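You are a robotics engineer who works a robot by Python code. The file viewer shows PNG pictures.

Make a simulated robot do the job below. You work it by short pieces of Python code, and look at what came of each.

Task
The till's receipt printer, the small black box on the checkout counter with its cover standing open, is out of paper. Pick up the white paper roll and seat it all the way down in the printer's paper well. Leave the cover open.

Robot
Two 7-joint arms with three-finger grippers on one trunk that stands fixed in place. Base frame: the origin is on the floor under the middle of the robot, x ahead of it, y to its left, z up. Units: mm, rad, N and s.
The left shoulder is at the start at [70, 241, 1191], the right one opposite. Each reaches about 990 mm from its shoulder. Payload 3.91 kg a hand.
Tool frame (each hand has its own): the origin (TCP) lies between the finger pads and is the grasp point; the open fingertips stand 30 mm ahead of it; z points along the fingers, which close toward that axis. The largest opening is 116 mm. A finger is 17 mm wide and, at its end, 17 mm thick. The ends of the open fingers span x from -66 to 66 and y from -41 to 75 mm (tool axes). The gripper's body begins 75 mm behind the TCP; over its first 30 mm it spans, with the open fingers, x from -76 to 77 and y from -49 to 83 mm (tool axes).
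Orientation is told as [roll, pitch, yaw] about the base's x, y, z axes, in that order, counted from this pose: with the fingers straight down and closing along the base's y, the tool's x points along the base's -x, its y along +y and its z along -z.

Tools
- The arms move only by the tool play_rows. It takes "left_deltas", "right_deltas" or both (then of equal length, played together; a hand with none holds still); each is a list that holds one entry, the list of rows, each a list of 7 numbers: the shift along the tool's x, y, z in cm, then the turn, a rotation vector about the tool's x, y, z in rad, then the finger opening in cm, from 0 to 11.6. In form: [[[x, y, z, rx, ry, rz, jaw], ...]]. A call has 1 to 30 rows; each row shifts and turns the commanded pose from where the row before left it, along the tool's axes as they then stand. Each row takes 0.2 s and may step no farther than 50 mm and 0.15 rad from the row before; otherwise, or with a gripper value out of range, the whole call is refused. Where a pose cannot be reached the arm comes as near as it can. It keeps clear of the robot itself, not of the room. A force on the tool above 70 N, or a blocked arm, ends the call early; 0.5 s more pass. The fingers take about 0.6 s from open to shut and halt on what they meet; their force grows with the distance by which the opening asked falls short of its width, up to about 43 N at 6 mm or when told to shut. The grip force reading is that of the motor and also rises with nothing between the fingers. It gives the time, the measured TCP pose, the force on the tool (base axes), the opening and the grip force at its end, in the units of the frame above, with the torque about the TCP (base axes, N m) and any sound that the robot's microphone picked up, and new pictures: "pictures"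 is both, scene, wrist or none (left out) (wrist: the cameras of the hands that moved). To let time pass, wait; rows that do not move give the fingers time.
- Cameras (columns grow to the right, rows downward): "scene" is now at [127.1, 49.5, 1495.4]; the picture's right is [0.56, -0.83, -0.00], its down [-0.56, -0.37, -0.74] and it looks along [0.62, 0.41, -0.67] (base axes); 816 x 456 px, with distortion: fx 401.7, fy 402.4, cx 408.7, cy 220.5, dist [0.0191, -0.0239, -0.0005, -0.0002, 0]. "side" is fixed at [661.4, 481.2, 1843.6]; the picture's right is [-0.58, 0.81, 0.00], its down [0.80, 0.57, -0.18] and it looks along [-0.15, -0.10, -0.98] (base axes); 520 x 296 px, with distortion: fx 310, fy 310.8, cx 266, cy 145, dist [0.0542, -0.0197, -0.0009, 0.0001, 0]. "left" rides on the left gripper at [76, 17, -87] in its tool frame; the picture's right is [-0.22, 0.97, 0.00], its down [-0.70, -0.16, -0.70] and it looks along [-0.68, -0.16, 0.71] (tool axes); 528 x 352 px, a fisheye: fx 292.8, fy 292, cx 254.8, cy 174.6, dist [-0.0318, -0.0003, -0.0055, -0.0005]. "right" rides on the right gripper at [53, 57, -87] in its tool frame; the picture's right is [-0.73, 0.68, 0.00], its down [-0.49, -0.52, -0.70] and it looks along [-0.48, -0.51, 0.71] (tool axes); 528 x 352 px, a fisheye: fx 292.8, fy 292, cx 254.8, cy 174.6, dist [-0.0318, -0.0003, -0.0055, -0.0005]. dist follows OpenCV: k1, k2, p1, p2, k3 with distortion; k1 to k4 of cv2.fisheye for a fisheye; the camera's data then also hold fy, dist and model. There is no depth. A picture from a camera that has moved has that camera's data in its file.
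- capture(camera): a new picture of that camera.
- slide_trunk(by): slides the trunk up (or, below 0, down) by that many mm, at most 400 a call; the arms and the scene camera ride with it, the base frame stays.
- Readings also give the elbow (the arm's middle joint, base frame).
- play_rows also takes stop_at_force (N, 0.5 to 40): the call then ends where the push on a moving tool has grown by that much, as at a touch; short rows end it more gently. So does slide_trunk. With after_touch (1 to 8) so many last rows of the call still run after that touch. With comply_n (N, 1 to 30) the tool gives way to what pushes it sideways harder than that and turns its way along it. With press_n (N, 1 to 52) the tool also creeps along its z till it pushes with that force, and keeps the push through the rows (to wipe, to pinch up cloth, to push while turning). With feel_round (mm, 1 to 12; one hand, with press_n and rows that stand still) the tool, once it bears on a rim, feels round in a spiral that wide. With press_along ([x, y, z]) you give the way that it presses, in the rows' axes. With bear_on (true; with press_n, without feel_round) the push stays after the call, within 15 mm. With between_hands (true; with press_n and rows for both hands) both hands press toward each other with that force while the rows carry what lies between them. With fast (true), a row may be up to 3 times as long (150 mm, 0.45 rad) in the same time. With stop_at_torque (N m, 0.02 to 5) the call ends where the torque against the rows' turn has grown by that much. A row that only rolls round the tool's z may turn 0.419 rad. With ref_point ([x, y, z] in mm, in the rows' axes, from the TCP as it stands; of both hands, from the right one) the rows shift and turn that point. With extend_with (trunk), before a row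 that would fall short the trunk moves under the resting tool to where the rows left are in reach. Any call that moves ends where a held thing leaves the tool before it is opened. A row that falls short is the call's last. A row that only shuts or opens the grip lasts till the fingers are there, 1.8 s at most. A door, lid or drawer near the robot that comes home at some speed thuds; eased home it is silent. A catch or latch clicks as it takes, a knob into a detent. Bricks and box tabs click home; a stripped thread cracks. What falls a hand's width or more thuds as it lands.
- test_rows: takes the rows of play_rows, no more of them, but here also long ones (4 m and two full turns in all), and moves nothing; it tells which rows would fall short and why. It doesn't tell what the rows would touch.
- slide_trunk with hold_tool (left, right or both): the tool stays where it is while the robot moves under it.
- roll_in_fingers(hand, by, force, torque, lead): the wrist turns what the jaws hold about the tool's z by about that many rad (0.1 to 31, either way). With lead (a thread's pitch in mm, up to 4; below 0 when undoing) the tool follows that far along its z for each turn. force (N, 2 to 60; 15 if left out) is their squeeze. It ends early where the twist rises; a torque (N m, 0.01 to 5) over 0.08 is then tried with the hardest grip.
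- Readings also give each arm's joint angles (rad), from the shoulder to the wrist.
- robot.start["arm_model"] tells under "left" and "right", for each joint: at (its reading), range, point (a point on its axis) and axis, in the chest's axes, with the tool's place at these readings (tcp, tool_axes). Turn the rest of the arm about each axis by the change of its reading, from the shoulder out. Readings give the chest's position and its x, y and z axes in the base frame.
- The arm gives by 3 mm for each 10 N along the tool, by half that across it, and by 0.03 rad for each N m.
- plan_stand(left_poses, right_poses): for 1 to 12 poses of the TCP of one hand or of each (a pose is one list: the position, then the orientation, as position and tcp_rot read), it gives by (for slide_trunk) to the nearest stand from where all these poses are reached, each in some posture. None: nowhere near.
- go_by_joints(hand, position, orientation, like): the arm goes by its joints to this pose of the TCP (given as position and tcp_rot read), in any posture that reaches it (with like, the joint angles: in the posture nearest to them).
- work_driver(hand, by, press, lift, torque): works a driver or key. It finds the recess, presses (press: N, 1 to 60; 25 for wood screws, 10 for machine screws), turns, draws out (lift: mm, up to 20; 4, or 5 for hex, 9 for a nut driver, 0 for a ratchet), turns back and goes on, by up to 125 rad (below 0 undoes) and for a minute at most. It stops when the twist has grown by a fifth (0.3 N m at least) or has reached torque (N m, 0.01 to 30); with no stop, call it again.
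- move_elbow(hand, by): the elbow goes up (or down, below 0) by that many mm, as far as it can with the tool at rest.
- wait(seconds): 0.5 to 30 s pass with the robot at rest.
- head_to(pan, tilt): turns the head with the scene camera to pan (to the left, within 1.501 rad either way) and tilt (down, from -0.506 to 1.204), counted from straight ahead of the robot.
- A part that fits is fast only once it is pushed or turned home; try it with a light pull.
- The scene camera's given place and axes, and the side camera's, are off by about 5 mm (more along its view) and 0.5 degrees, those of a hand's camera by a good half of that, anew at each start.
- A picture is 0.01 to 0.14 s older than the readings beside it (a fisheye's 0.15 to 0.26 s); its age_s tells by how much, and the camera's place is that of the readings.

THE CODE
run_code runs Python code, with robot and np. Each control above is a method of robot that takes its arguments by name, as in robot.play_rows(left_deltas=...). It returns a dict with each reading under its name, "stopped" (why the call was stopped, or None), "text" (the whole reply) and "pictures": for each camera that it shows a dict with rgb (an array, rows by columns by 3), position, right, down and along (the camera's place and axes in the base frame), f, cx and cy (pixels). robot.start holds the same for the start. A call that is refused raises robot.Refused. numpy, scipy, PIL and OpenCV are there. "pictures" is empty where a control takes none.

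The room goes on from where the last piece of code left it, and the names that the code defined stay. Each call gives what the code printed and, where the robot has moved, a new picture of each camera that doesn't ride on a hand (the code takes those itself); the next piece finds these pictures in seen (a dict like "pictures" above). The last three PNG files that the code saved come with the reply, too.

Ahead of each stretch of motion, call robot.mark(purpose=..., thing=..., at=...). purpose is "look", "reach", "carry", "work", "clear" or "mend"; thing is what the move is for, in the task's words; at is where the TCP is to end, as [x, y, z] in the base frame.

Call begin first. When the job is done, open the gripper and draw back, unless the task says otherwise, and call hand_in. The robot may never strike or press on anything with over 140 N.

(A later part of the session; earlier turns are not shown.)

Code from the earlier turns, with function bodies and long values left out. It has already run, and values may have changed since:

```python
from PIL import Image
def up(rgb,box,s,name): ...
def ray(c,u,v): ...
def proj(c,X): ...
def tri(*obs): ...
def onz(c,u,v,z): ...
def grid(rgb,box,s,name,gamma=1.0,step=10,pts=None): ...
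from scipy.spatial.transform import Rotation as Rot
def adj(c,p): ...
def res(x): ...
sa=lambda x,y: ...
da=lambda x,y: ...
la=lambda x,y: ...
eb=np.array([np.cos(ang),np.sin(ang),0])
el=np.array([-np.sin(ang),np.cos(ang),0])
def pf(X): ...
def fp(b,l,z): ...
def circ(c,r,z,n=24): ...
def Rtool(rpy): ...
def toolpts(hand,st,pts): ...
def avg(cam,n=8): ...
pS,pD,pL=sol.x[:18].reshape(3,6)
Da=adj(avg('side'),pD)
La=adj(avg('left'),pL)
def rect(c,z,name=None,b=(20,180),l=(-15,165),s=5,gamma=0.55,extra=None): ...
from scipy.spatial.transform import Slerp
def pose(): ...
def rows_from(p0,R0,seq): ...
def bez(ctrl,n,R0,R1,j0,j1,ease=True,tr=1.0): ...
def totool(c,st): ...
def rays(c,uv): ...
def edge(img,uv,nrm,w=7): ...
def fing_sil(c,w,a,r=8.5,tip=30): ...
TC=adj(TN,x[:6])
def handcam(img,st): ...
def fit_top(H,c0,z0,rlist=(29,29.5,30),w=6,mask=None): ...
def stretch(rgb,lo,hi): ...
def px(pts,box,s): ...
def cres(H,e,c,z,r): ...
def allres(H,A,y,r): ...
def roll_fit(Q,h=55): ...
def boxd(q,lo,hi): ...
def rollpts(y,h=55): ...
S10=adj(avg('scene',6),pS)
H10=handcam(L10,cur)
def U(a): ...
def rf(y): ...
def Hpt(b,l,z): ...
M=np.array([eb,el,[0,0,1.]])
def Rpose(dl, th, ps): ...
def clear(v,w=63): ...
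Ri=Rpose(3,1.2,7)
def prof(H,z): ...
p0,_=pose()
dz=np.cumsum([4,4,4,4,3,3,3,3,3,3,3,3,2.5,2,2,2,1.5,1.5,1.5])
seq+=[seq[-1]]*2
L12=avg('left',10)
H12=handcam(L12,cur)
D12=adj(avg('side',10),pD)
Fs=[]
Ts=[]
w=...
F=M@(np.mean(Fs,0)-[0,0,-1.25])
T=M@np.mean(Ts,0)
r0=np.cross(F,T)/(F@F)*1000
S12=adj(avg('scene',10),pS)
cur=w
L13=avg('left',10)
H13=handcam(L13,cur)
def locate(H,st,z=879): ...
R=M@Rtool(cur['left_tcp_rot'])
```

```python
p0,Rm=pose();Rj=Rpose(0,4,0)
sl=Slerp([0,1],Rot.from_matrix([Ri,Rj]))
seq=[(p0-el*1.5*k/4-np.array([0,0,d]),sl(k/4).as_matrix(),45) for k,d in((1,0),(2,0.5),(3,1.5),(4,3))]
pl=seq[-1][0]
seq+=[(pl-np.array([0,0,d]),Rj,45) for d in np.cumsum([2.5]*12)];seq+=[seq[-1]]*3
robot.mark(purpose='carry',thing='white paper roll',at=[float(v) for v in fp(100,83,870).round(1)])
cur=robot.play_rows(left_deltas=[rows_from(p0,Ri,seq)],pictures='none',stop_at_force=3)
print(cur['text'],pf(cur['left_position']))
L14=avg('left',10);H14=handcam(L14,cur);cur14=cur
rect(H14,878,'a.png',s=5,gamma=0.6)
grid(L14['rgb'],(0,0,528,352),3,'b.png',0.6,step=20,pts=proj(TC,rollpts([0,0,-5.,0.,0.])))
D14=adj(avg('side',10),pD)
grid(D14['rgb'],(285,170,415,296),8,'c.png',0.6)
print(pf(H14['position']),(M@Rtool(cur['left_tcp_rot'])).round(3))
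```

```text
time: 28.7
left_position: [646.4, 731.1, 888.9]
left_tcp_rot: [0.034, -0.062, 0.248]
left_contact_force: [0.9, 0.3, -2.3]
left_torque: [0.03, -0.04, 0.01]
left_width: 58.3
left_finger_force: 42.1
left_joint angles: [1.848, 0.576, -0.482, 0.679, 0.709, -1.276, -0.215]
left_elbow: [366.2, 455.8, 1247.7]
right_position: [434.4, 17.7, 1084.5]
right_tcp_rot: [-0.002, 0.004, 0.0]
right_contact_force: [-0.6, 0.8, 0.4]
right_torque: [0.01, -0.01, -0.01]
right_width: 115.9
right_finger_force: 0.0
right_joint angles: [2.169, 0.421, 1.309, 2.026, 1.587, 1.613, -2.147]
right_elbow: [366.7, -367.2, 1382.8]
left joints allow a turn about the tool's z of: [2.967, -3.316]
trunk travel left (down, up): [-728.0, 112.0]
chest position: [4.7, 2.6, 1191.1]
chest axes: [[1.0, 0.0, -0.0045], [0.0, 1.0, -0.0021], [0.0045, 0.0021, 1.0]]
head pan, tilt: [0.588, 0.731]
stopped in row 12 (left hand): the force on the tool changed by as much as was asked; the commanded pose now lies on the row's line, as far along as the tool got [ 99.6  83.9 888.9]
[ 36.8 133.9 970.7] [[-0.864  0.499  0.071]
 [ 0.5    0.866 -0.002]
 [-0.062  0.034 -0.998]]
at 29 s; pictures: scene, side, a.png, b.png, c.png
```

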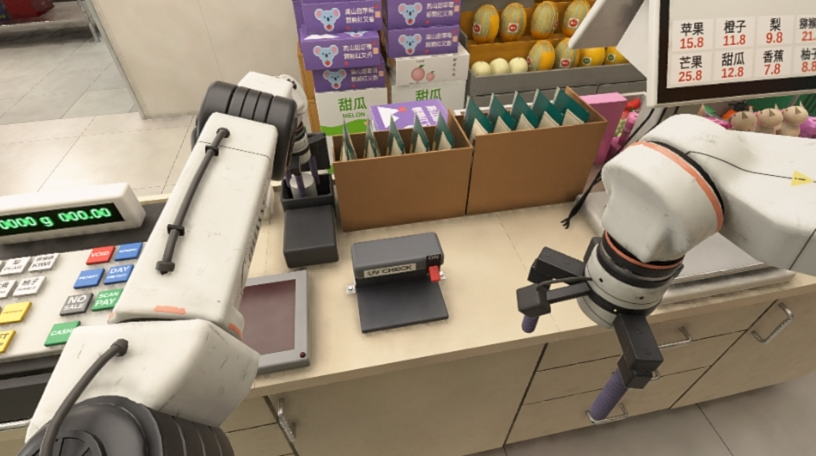

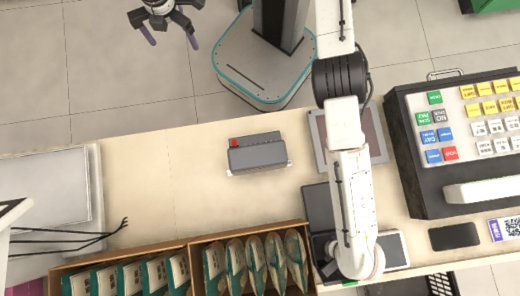

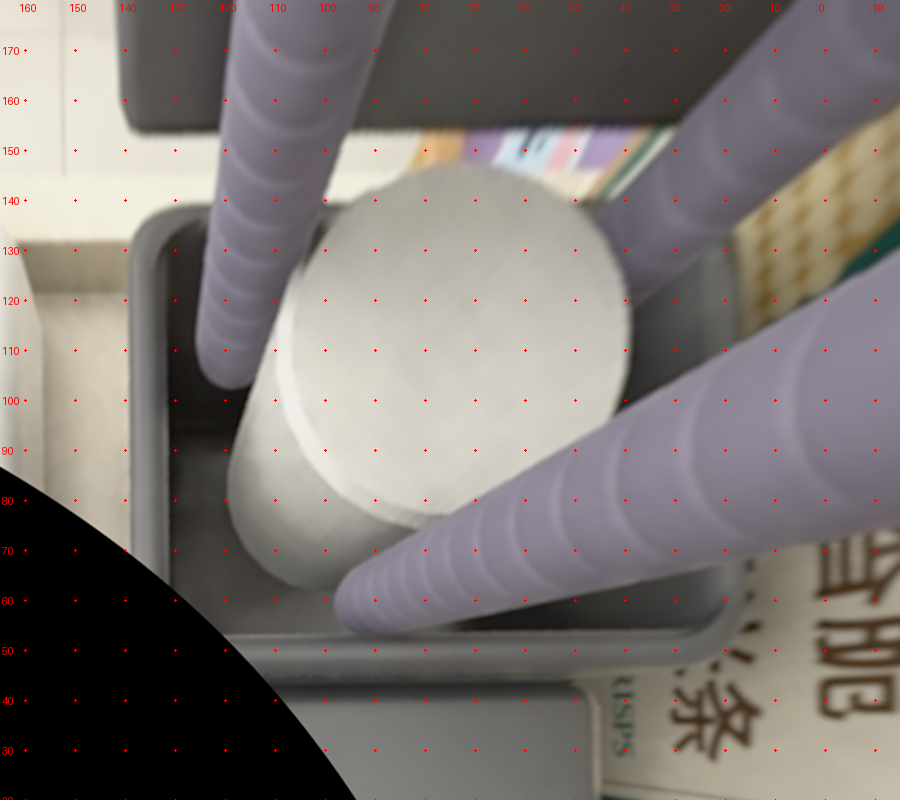

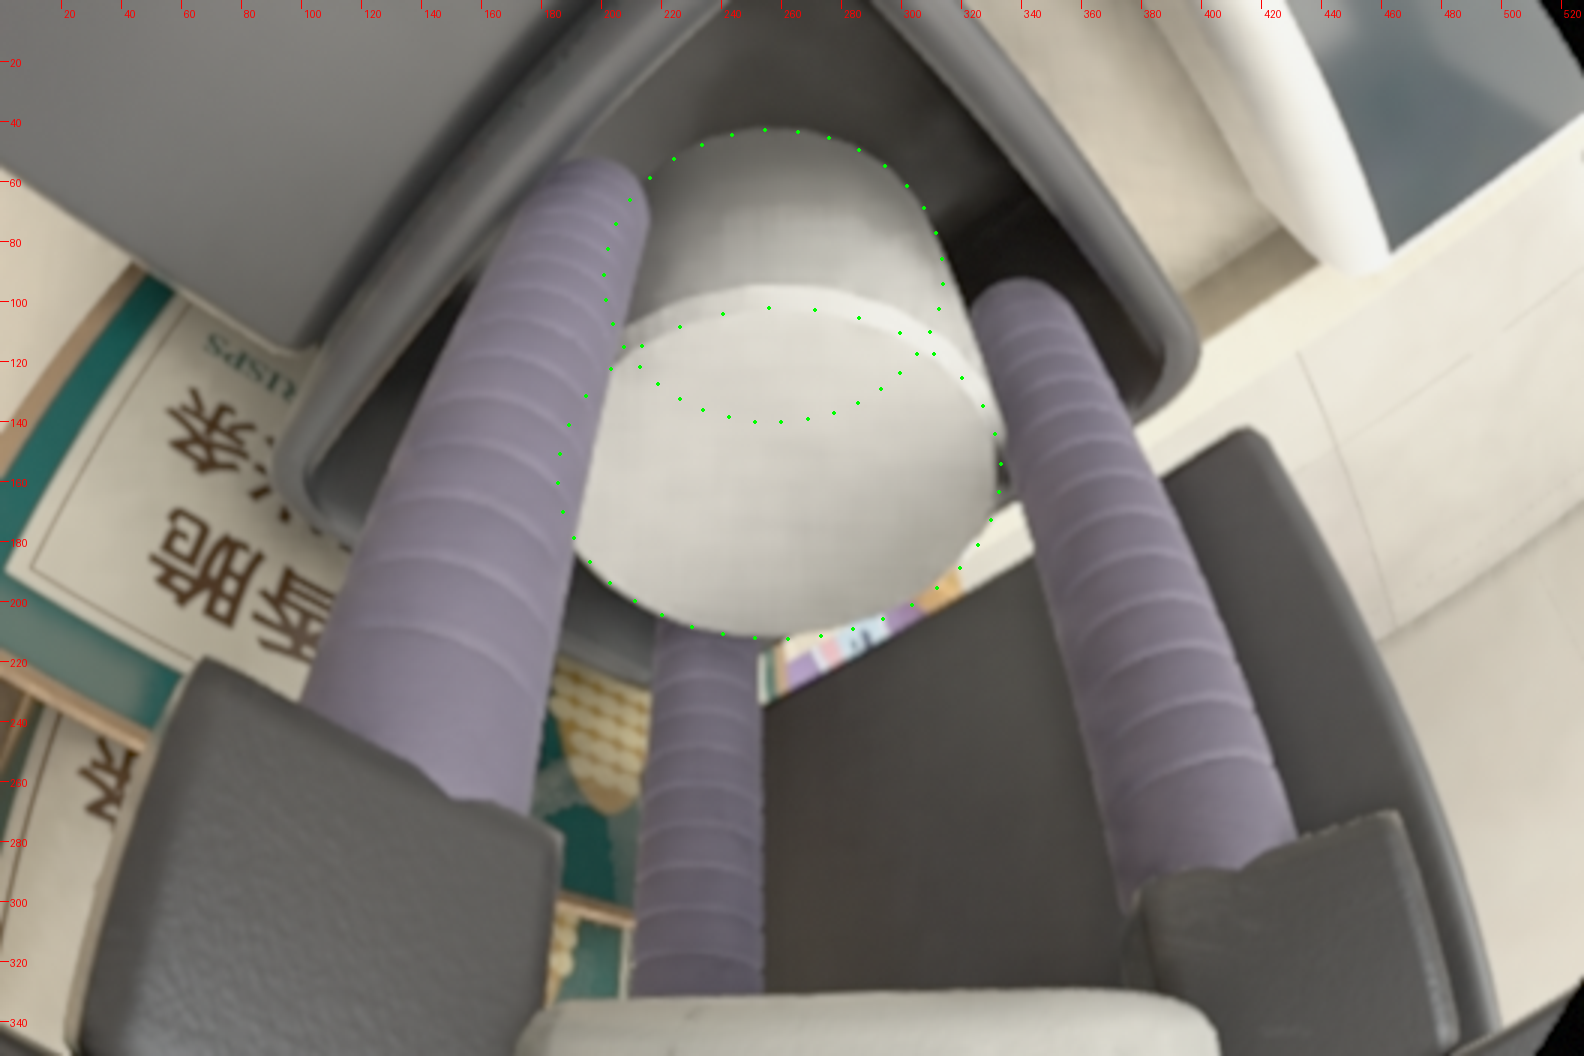

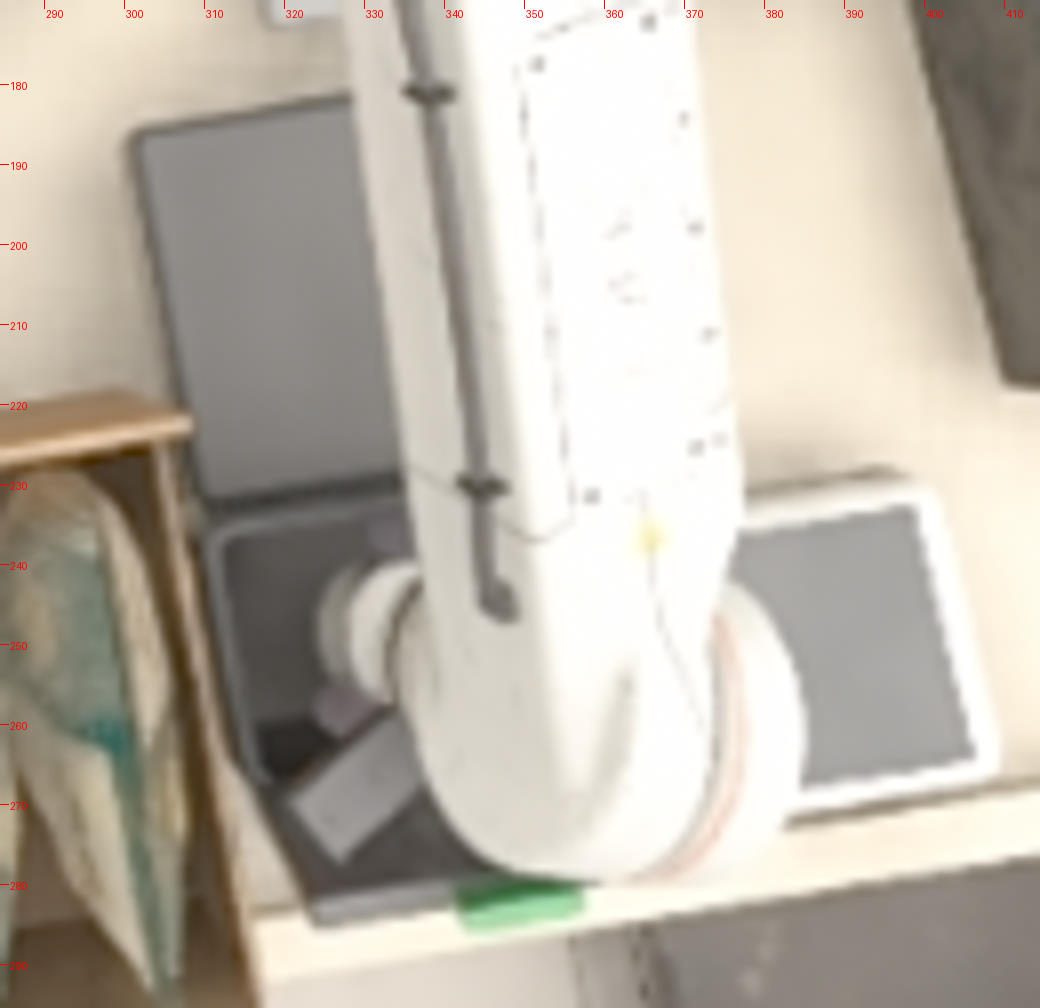

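```python
w=robot.wait(seconds=1.0)
print({k:v for k,v in w.items() if k.startswith('left') and ('force' in k or 'torque' in k or 'pos' in k or 'rot' in k)})
print(M@(np.array(w['left_mean force'])-[0,0,-1.25]),M@w['left_torque'],pf(w['left_position']))
cur=w
L15=avg('left',12);H15=handcam(L15,cur)
grid(stretch(L15['rgb'],15,150),(120,0,260,130),8,'a.png',0.8)
rect(H15,870,'b.png',b=(35,85),l=(50,130),s=12,gamma=0.6);print(pf(H15['position']))
```

```text
{'left_position': [646.4, 731.2, 889.0], 'left_tcp_rot': [0.034, -0.062, 0.248], 'left_contact_force': [1.2, 1.4, -0.8], 'left_mean force': [0.88, 0.42, -1.59], 'left_torque': [0.03, -0.04, 0.01], 'left_finger_force': 43.2}
[ 0.92314403 -0.3140145  -0.34      ] [-0.00646583 -0.04958017  0.01      ] [ 99.7  84.  889. ]
[ 36.9 134.  970.8]
at 30 s; pictures: scene, side, a.png, b.png
```

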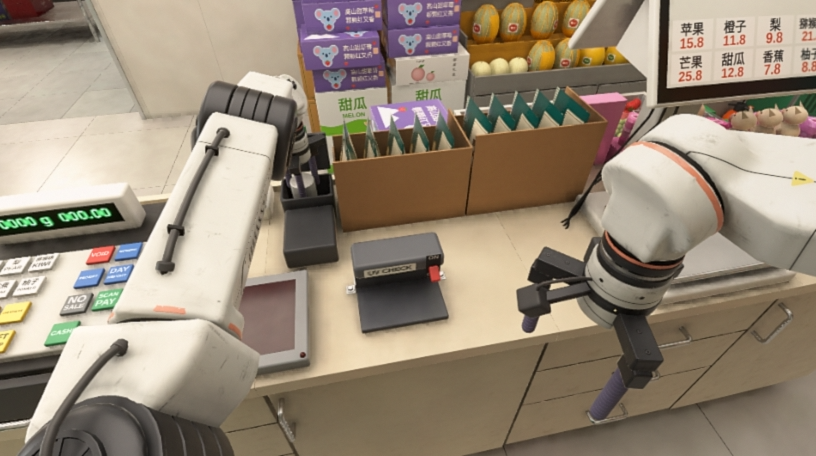

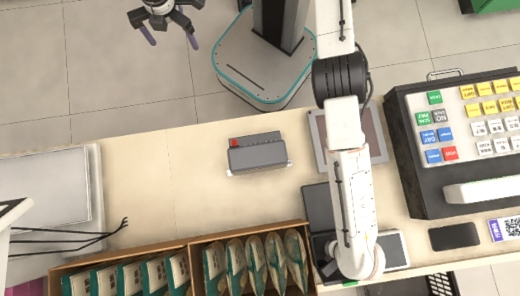

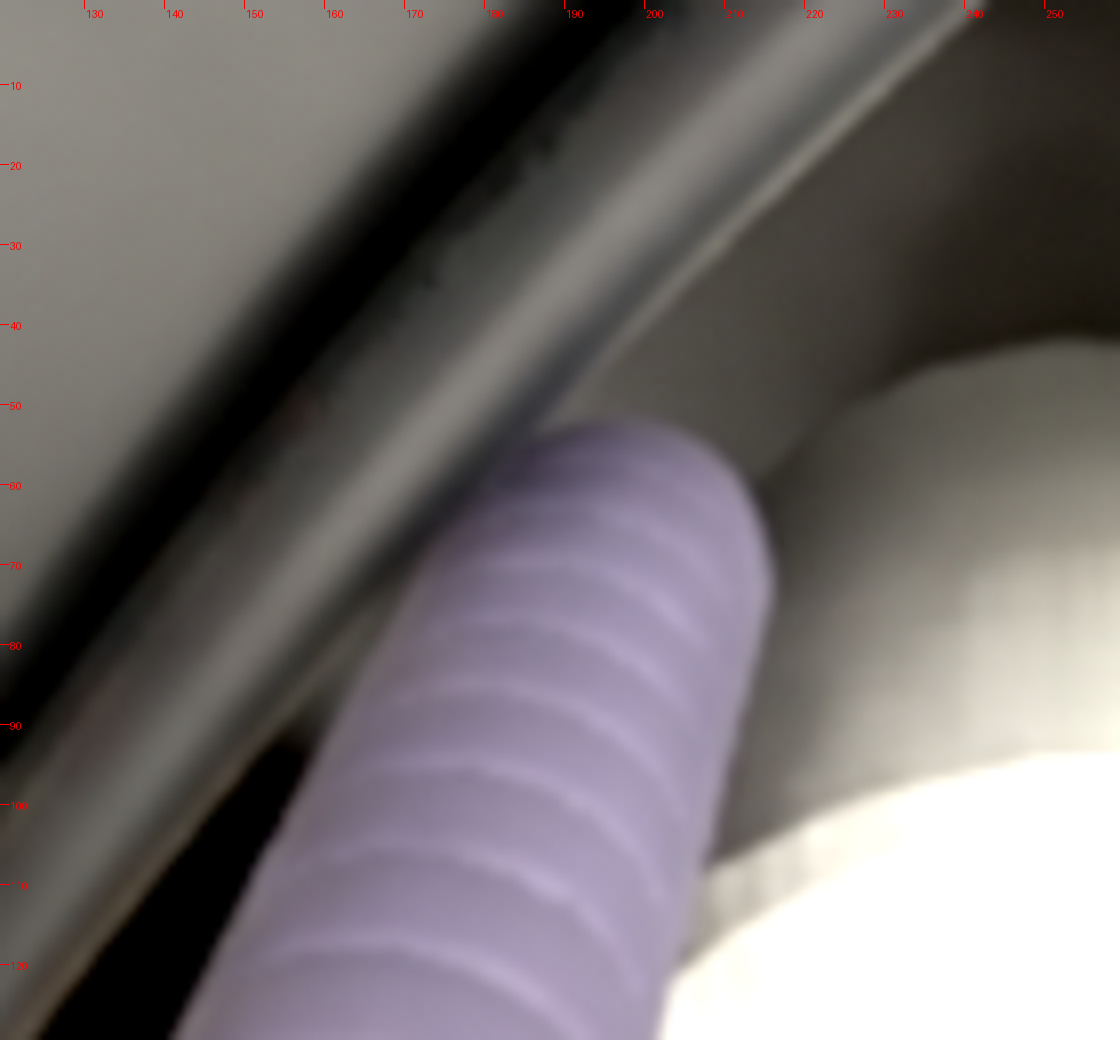

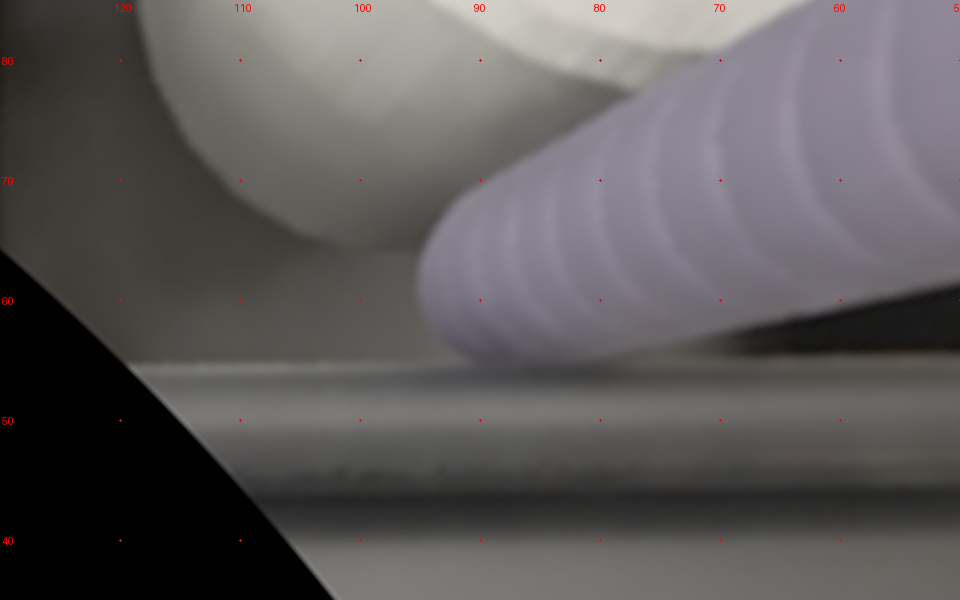

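```python
p0,_=pose()
seq=[]
for d in np.r_[0.5,np.arange(2.5,23,2.0)]:
    th=np.interp(d,[0,10,19,29],[4,3.9,3.4,2.9]);zT=889-d
    bT=55.45+46.15+(873-zT)*np.radians(th)
    seq.append((p0+eb*(bT-99.9)-np.array([0,0,d]),Rpose(0,th,0),45))
print([pf(s[0]) for s in seq]);Rk=seq[-1][1]
seq+=[seq[-1]]*3
cur=robot.play_rows(left_deltas=[rows_from(p0,Rj,seq)],pictures='none',stop_at_force=3.5)
print(cur['text'],pf(cur['left_position']))
print(M@(np.array(cur.get('left_mean force',cur['left_contact_force']))-[0,0,-1.25]),M@cur['left_torque'],(M@Rtool(cur['left_tcp_rot']))[:,2])
L16=avg('left',10);H16=handcam(L16,cur);cur16=cur
rect(H16,874,'a.png',s=5,gamma=0.6)
grid(L16['rgb'],(0,0,528,352),3,'b.png',0.6,step=20,pts=proj(TC,rollpts([0,0,-5.,0.,0.])))
D16=adj(avg('side',10),pD)
grid(D16['rgb'],(285,170,415,296),8,'c.png',0.6)
print(pf(H16['position']))
```

```text
[array([100.3,  84. , 888.5]), array([100.4,  84. , 886.5]), array([100.6,  84. , 884.5]), array([100.7,  84. , 882.5]), array([100.9,  84. , 880.5]), array([101. ,  84. , 878.5]), array([101.1,  84. , 876.5]), array([101.3,  84. , 874.5]), array([101.4,  84. , 872.5]), array([101.5,  84. , 870.5]), array([101.6,  84. , 868.5]), array([101.7,  84. , 866.5])]
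time: 31.1
left_position: [648.0, 730.3, 885.4]
left_tcp_rot: [0.037, -0.064, 0.248]
left_contact_force: [-2.5, -3.5, -2.8]
left_torque: [0.16, -0.17, 0.02]
left_width: 58.3
left_finger_force: 42.8
left_joint angles: [1.84, 0.576, -0.476, 0.675, 0.707, -1.267, -0.216]
left_elbow: [366.9, 457.4, 1242.4]
right_position: [434.3, 17.6, 1084.6]
right_tcp_rot: [-0.002, 0.004, 0.0]
right_contact_force: [-0.8, 0.7, 0.2]
right_torque: [-0.01, 0.0, -0.02]
right_width: 115.9
right_finger_force: 0.0
right_joint angles: [2.169, 0.421, 1.309, 2.025, 1.587, 1.613, -2.147]
right_elbow: [363.9, -362.6, 1384.0]
left joints allow a turn about the tool's z of: [2.967, -3.142]
trunk travel left (down, up): [-728.0, 112.0]
chest position: [4.2, 2.2, 1191.0]
chest axes: [[1.0, 0.0001, -0.0042], [-0.0001, 1.0, -0.0018], [0.0042, 0.0018, 1.0]]
head pan, tilt: [0.588, 0.731]
stopped in row 5 (left hand): the force on the tool changed by as much as was asked; the commanded pose now lies on the row's line, as far along as the tool got [100.2  82.2 885.4]
[-4.23368533 -0.75888635 -1.55      ] [-0.00421976 -0.23341421  0.02      ] [ 7.38457001e-02 -3.74733051e-05 -9.97269678e-01]
[ 37.1 132.1 967.1]
at 31 s; pictures: scene, side, a.png, b.png, c.png
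```

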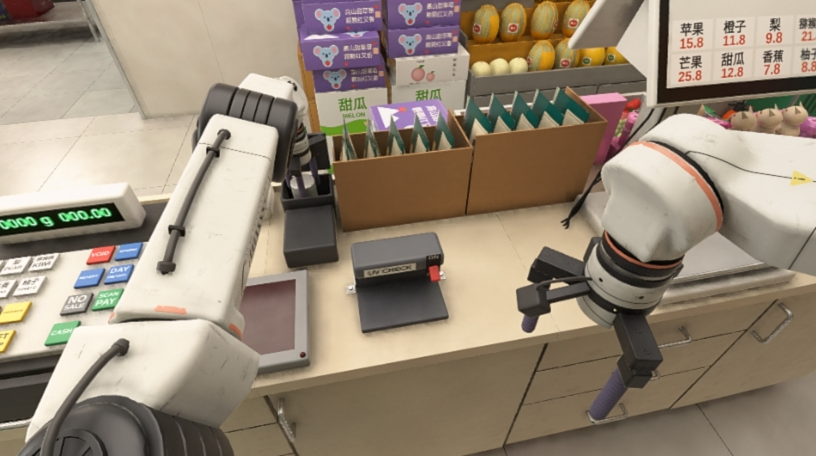

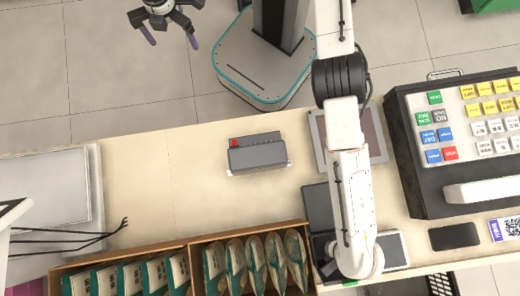

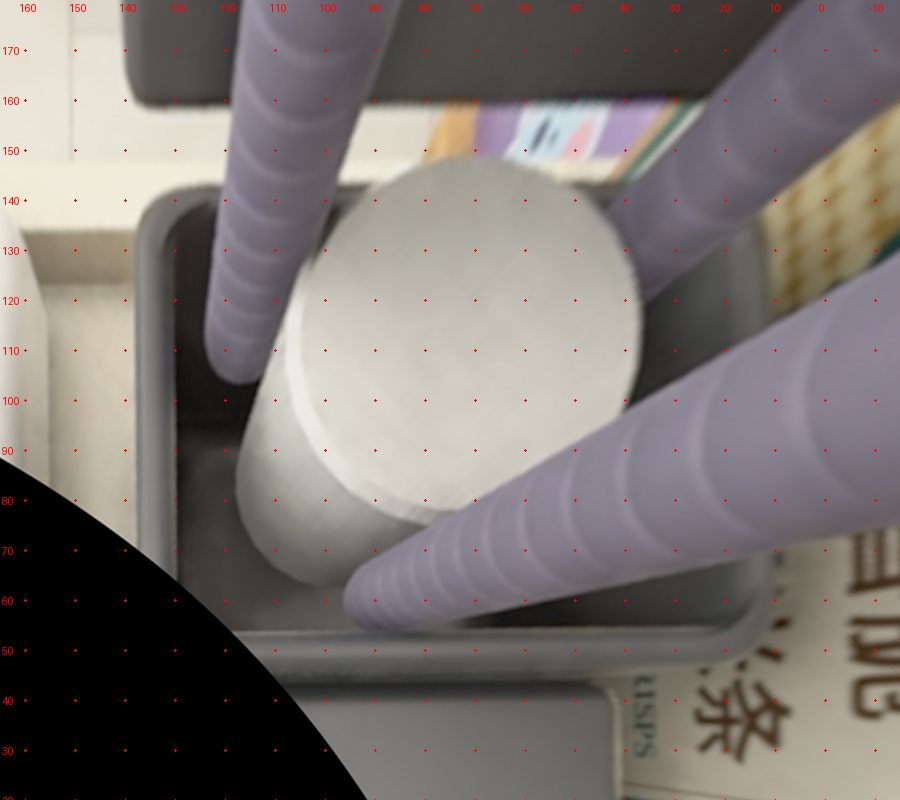

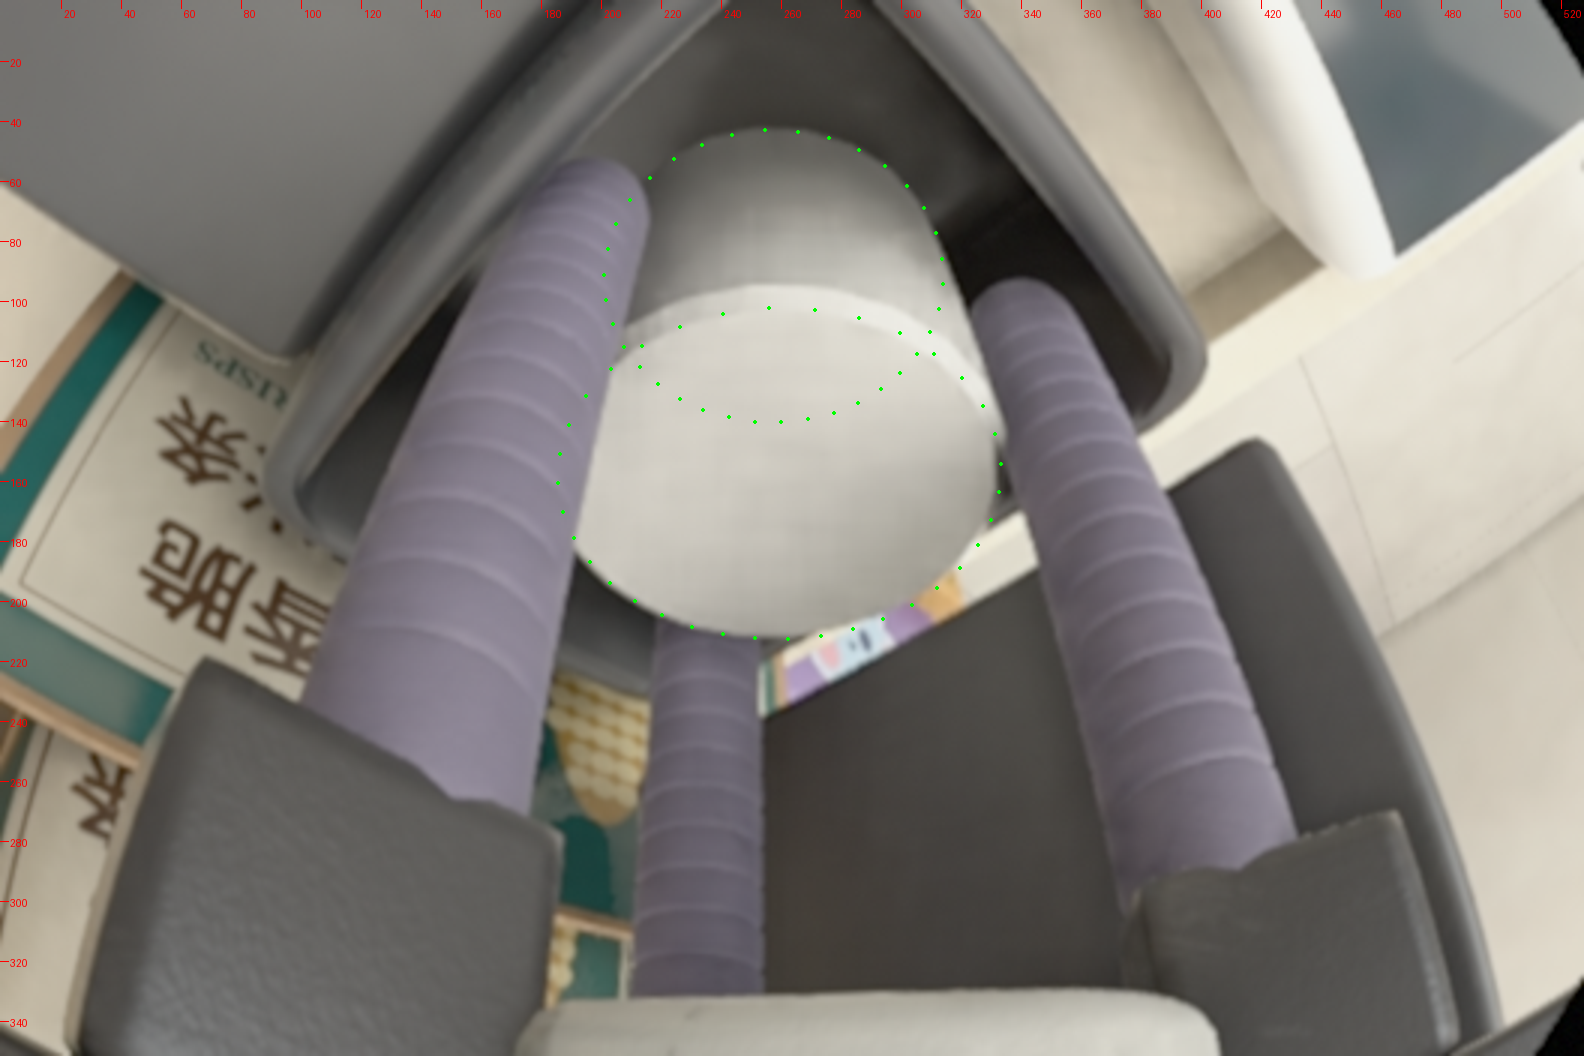

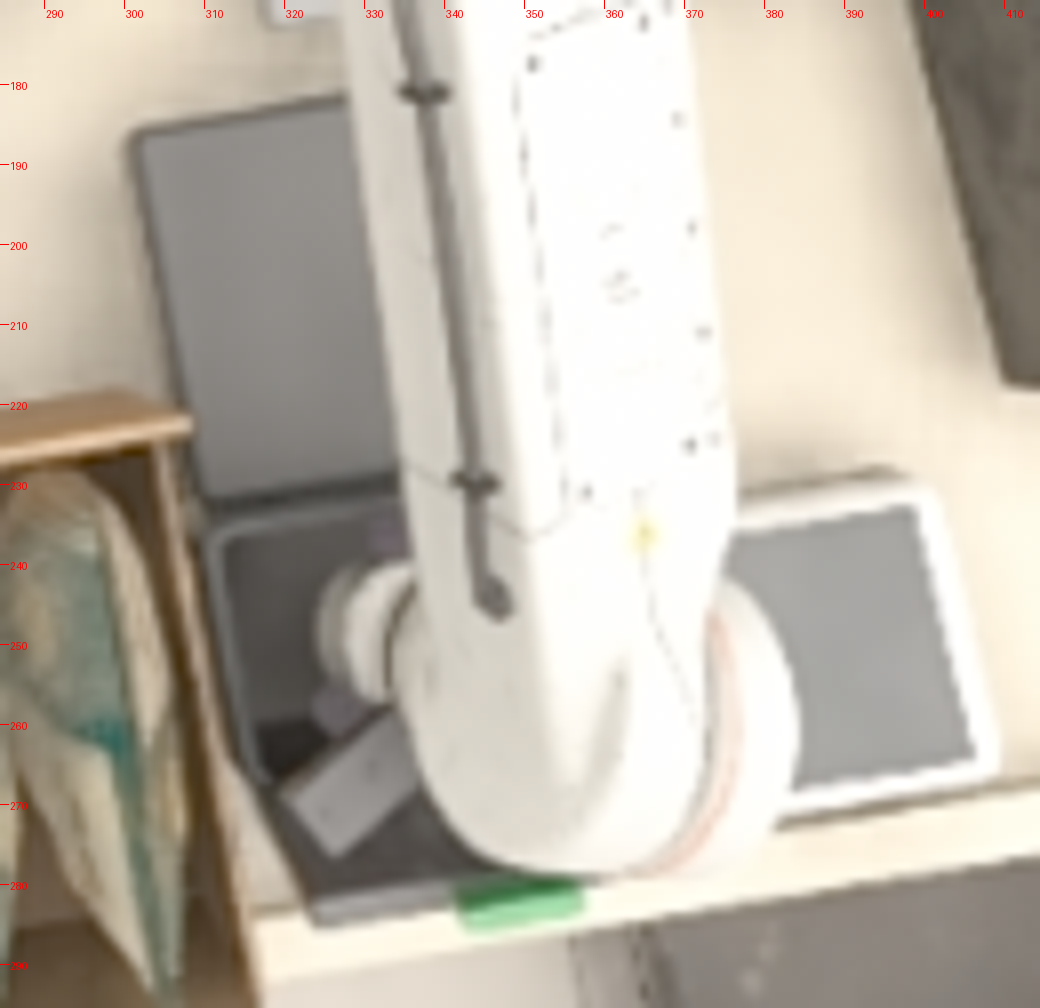

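```python
p0,_=pose();R0=Rpose(0,4,0);up_=np.array([0,0,1.])
robot.mark(purpose='carry',thing='white paper roll',at=[float(v) for v in (p0+1.4*eb+1.5*up_).round(1)])
seq=[(p0+up_*0.8,Rpose(0,4.2,0),62.5),(p0+up_*1.5+eb*0.7,Rpose(0,4.8,0),62.5),(p0+up_*1.5+eb*1.4,Rpose(0,5.4,0),62.5)]
seq+=[seq[-1]]*3
cur=robot.play_rows(left_deltas=[rows_from(p0,R0,seq)],pictures='none')
print(cur['text'],pf(cur['left_position']))
print(M@(np.array(cur.get('left_mean force',cur['left_contact_force']))),M@cur['left_torque'],(M@Rtool(cur['left_tcp_rot']))[:,2])
L17=avg('left',10);H17=handcam(L17,cur);cur17=cur
grid(L17['rgb'],(0,0,528,352),3,'b.png',0.6,step=20,pts=proj(H17,circ(fp(103,83,0),28.2,854)))
```

```text
time: 32.4
left_position: [647.4, 732.3, 887.9]
left_tcp_rot: [0.048, -0.079, 0.251]
left_contact_force: [-0.1, -0.2, 0.6]
left_mean force: [-0.39, -0.6, -0.18]
left_torque: [0.03, 0.01, -0.02]
left_width: 62.3
left_finger_force: 0.0
left_joint angles: [1.857, 0.569, -0.487, 0.703, 0.698, -1.232, -0.232]
left_elbow: [368.8, 452.1, 1251.8]
right_position: [434.3, 17.6, 1084.5]
right_tcp_rot: [-0.002, 0.004, 0.0]
right_contact_force: [-0.2, -0.1, 0.7]
right_mean force: [-0.16, 0.07, 0.1]
right_torque: [-0.02, 0.02, 0.02]
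right_width: 115.9
right_finger_force: 0.1
right_joint angles: [2.169, 0.421, 1.309, 2.025, 1.587, 1.613, -2.147]
right_elbow: [363.9, -362.6, 1384.0]
left joints allow a turn about the tool's z of: [2.967, -3.316]
trunk travel left (down, up): [-728.0, 112.0]
chest position: [4.4, 2.4, 1191.1]
chest axes: [[1.0, 0.0, -0.0043], [0.0, 1.0, -0.0019], [0.0043, 0.0019, 1.0]]
head pan, tilt: [0.588, 0.731] [101.2  84.  887.9]
[-0.69816934 -0.15703368 -0.18      ] [ 0.02845493 -0.01379553 -0.02      ] [ 0.09225381  0.00227059 -0.99573294]
at 32 s; pictures: scene, side, b.png
```

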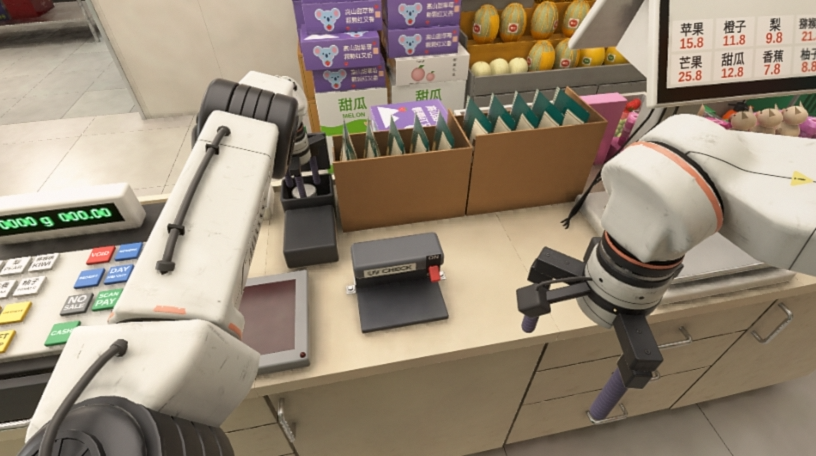

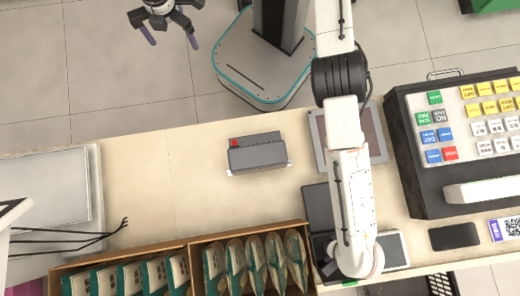

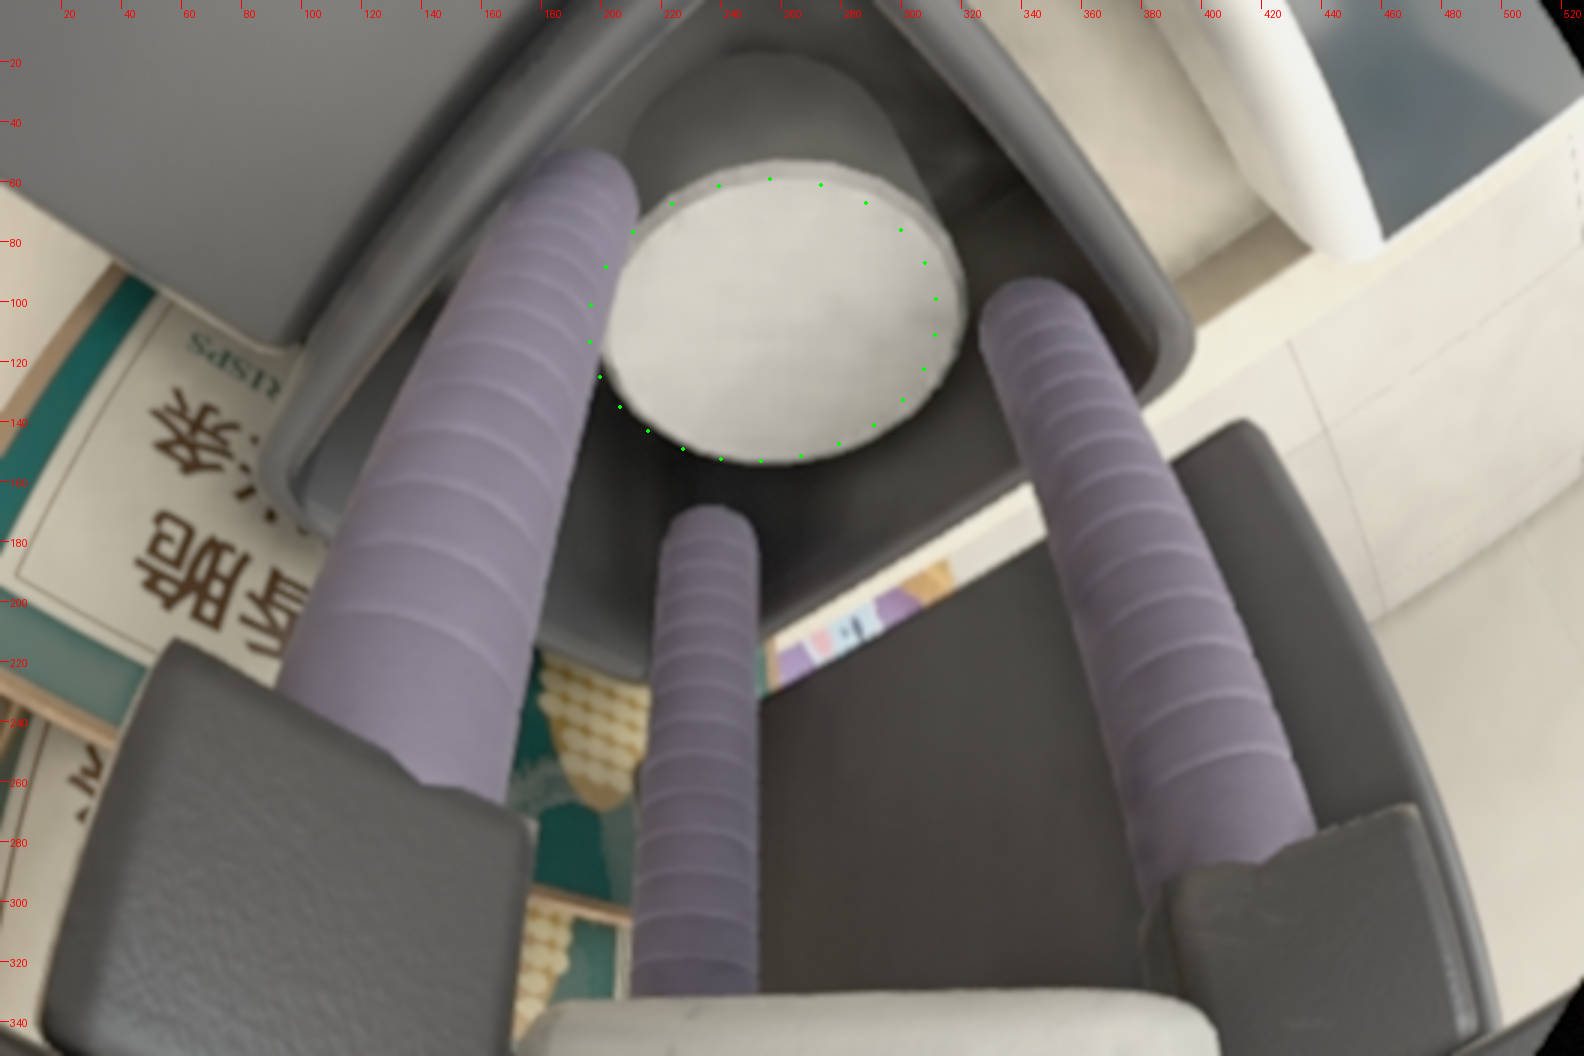

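```python
Q={'top':px([(790,177),(870,191),(930,237),(957,300),(935,380),(870,438),(780,464),(690,447),(630,398),(608,340),(640,255),(710,195)],(0,0),3),
'out':px([(790,159),(875,175),(940,226),(967,295),(710,177),(660,210)],(0,0),3),
'bot':px([(770,51),(835,72),(880,118),(700,65),(645,110)],(0,0),3)}
y,e=roll_fit(Q);R=Rtool(cur['left_tcp_rot'])
print(y,e,'top',pf(np.array(cur['left_position'])+R@y[:3]),'axis',(M@R@[y[3],y[4],1]).round(3))
grid(stretch(L17['rgb'],0,160),(180,0,350,170),6,'a.png',0.5,pts=proj(TC,rollpts(y)))
```

```text
[ 0.46747034  1.98017476 32.71914759  0.08895182 -0.0715812 ] 0.3534644635063528 top [104.8  86.1 855.4] axis [-0.02  -0.016 -1.006]
at 32 s; pictures: a.png
```

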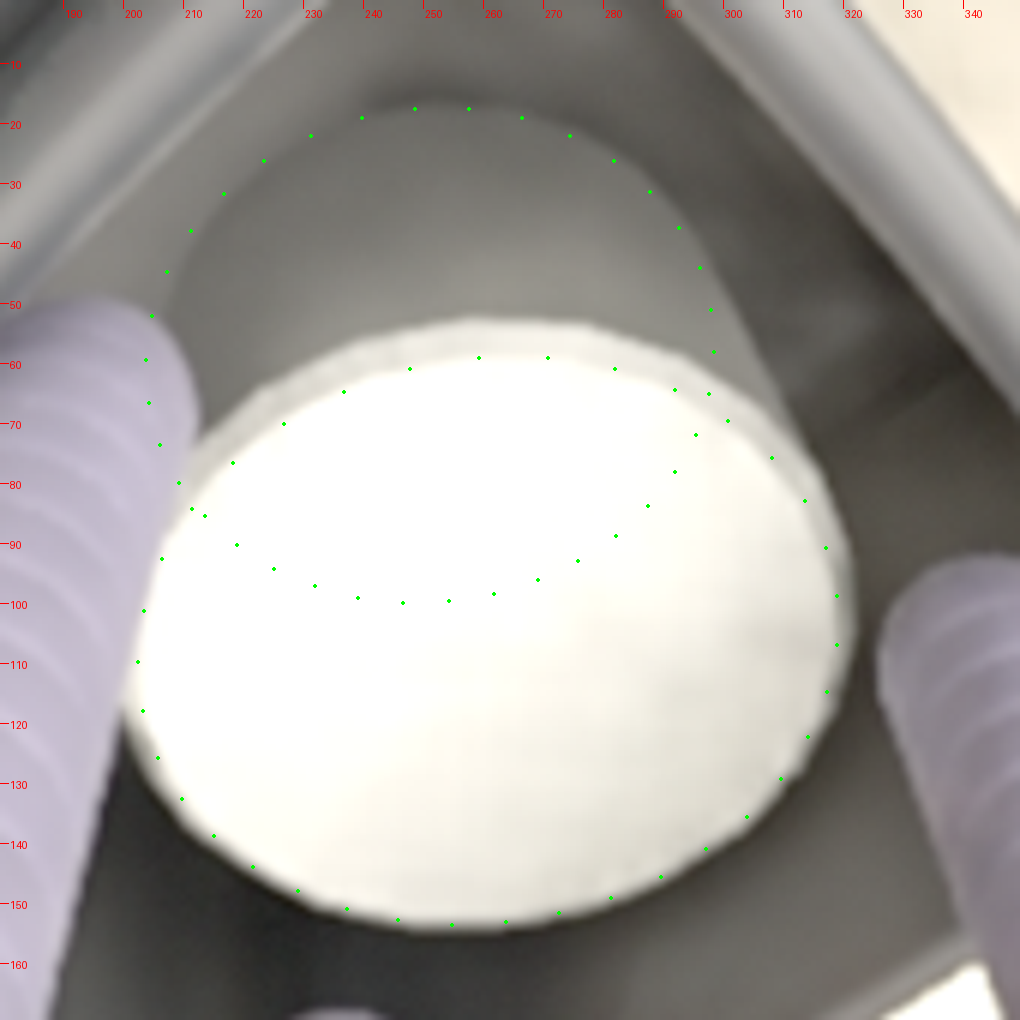

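```python
p0,_=pose();R0=Rpose(0,5.4,0);end=fp(-70,90,1065)
robot.mark(purpose='clear',thing='white paper roll',at=[float(v) for v in end.round(1)])
seq=[(p0+up_*d-eb*f,R0,62.5) for d,f in((6,0),(17,.3),(32,2))]
p1=seq[-1][0]
s2_=bez([p1,p1+up_*60-eb*8,fp(40,90,1050),end],10,R0,Rpose(0,0,0),0,1,ease=False)
for i,(q,Q_,u) in enumerate(s2_): seq.append((q,Q_,float(np.interp(u,[.25,.8],[62.5,116]))))
seq[-1]=(0.35*seq[-2][0]+0.65*end,seq[-1][1],116);seq+=[(end,seq[-1][1],116)]*2
print([(pf(q).round().tolist(),round(j)) for q,_,j in seq])
cur=robot.play_rows(left_deltas=[rows_from(p0,R0,seq)],pictures='none')
print(cur['text'])
D18=adj(avg('side',8),pD);S18=adj(avg('scene',8),pS);L18=avg('left',4)
grid(D18['rgb'],(190,100,420,296),5,'a.png',0.7,step=20)
grid(L18['rgb'],(0,0,528,352),2,'b.png',0.7,step=50)
Image.fromarray(np.clip(np.abs(D18['rgb']*Da['rgb'].mean()/D18['rgb'].mean()-Da['rgb'])*3,0,255).astype(np.uint8)).resize((1040,592)).save('c.png')
```

```text
[([101.0, 84.0, 894.0], 62), ([101.0, 84.0, 905.0], 62), ([99.0, 84.0, 920.0], 62), ([94.0, 84.0, 943.0], 62), ([85.0, 85.0, 966.0], 62), ([73.0, 86.0, 986.0], 67), ([58.0, 87.0, 1005.0], 77), ([40.0, 88.0, 1021.0], 87), ([20.0, 88.0, 1034.0], 97), ([-1.0, 89.0, 1046.0], 106), ([-23.0, 90.0, 1054.0], 116), ([-46.0, 90.0, 1061.0], 116), ([-62.0, 90.0, 1064.0], 116), ([-70.0, 90.0, 1065.0], 116), ([-70.0, 90.0, 1065.0], 116)]
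time: 36.2
left_position: [521.1, 616.3, 1064.8]
left_tcp_rot: [0.002, 0.001, 0.254]
left_contact_force: [0.5, 0.5, 0.2]
left_torque: [0.03, 0.0, -0.03]
left_width: 115.9
left_finger_force: 0.2
left_joint angles: [2.553, 0.25, -0.726, 1.543, 0.583, -1.185, -0.295]
left_elbow: [285.4, 351.2, 1473.3]
right_position: [434.2, 17.5, 1084.6]
right_tcp_rot: [-0.002, 0.002, 0.0]
right_contact_force: [0.3, 0.1, 1.4]
right_torque: [-0.02, 0.03, -0.03]
right_width: 115.9
right_finger_force: 0.1
right_joint angles: [2.168, 0.419, 1.307, 2.023, 1.585, 1.611, -2.147]
right_elbow: [364.7, -361.8, 1382.2]
left joints allow a turn about the tool's z of: [3.84, -3.491]
trunk travel left (down, up): [-728.0, 112.0]
chest position: [3.9, 0.7, 1190.8]
chest axes: [[1.0, 0.0, -0.0038], [0.0, 1.0, -0.0014], [0.0038, 0.0014, 1.0]]
head pan, tilt: [0.588, 0.731]
at 36 s; pictures: scene, side, a.png, b.png, c.png
```

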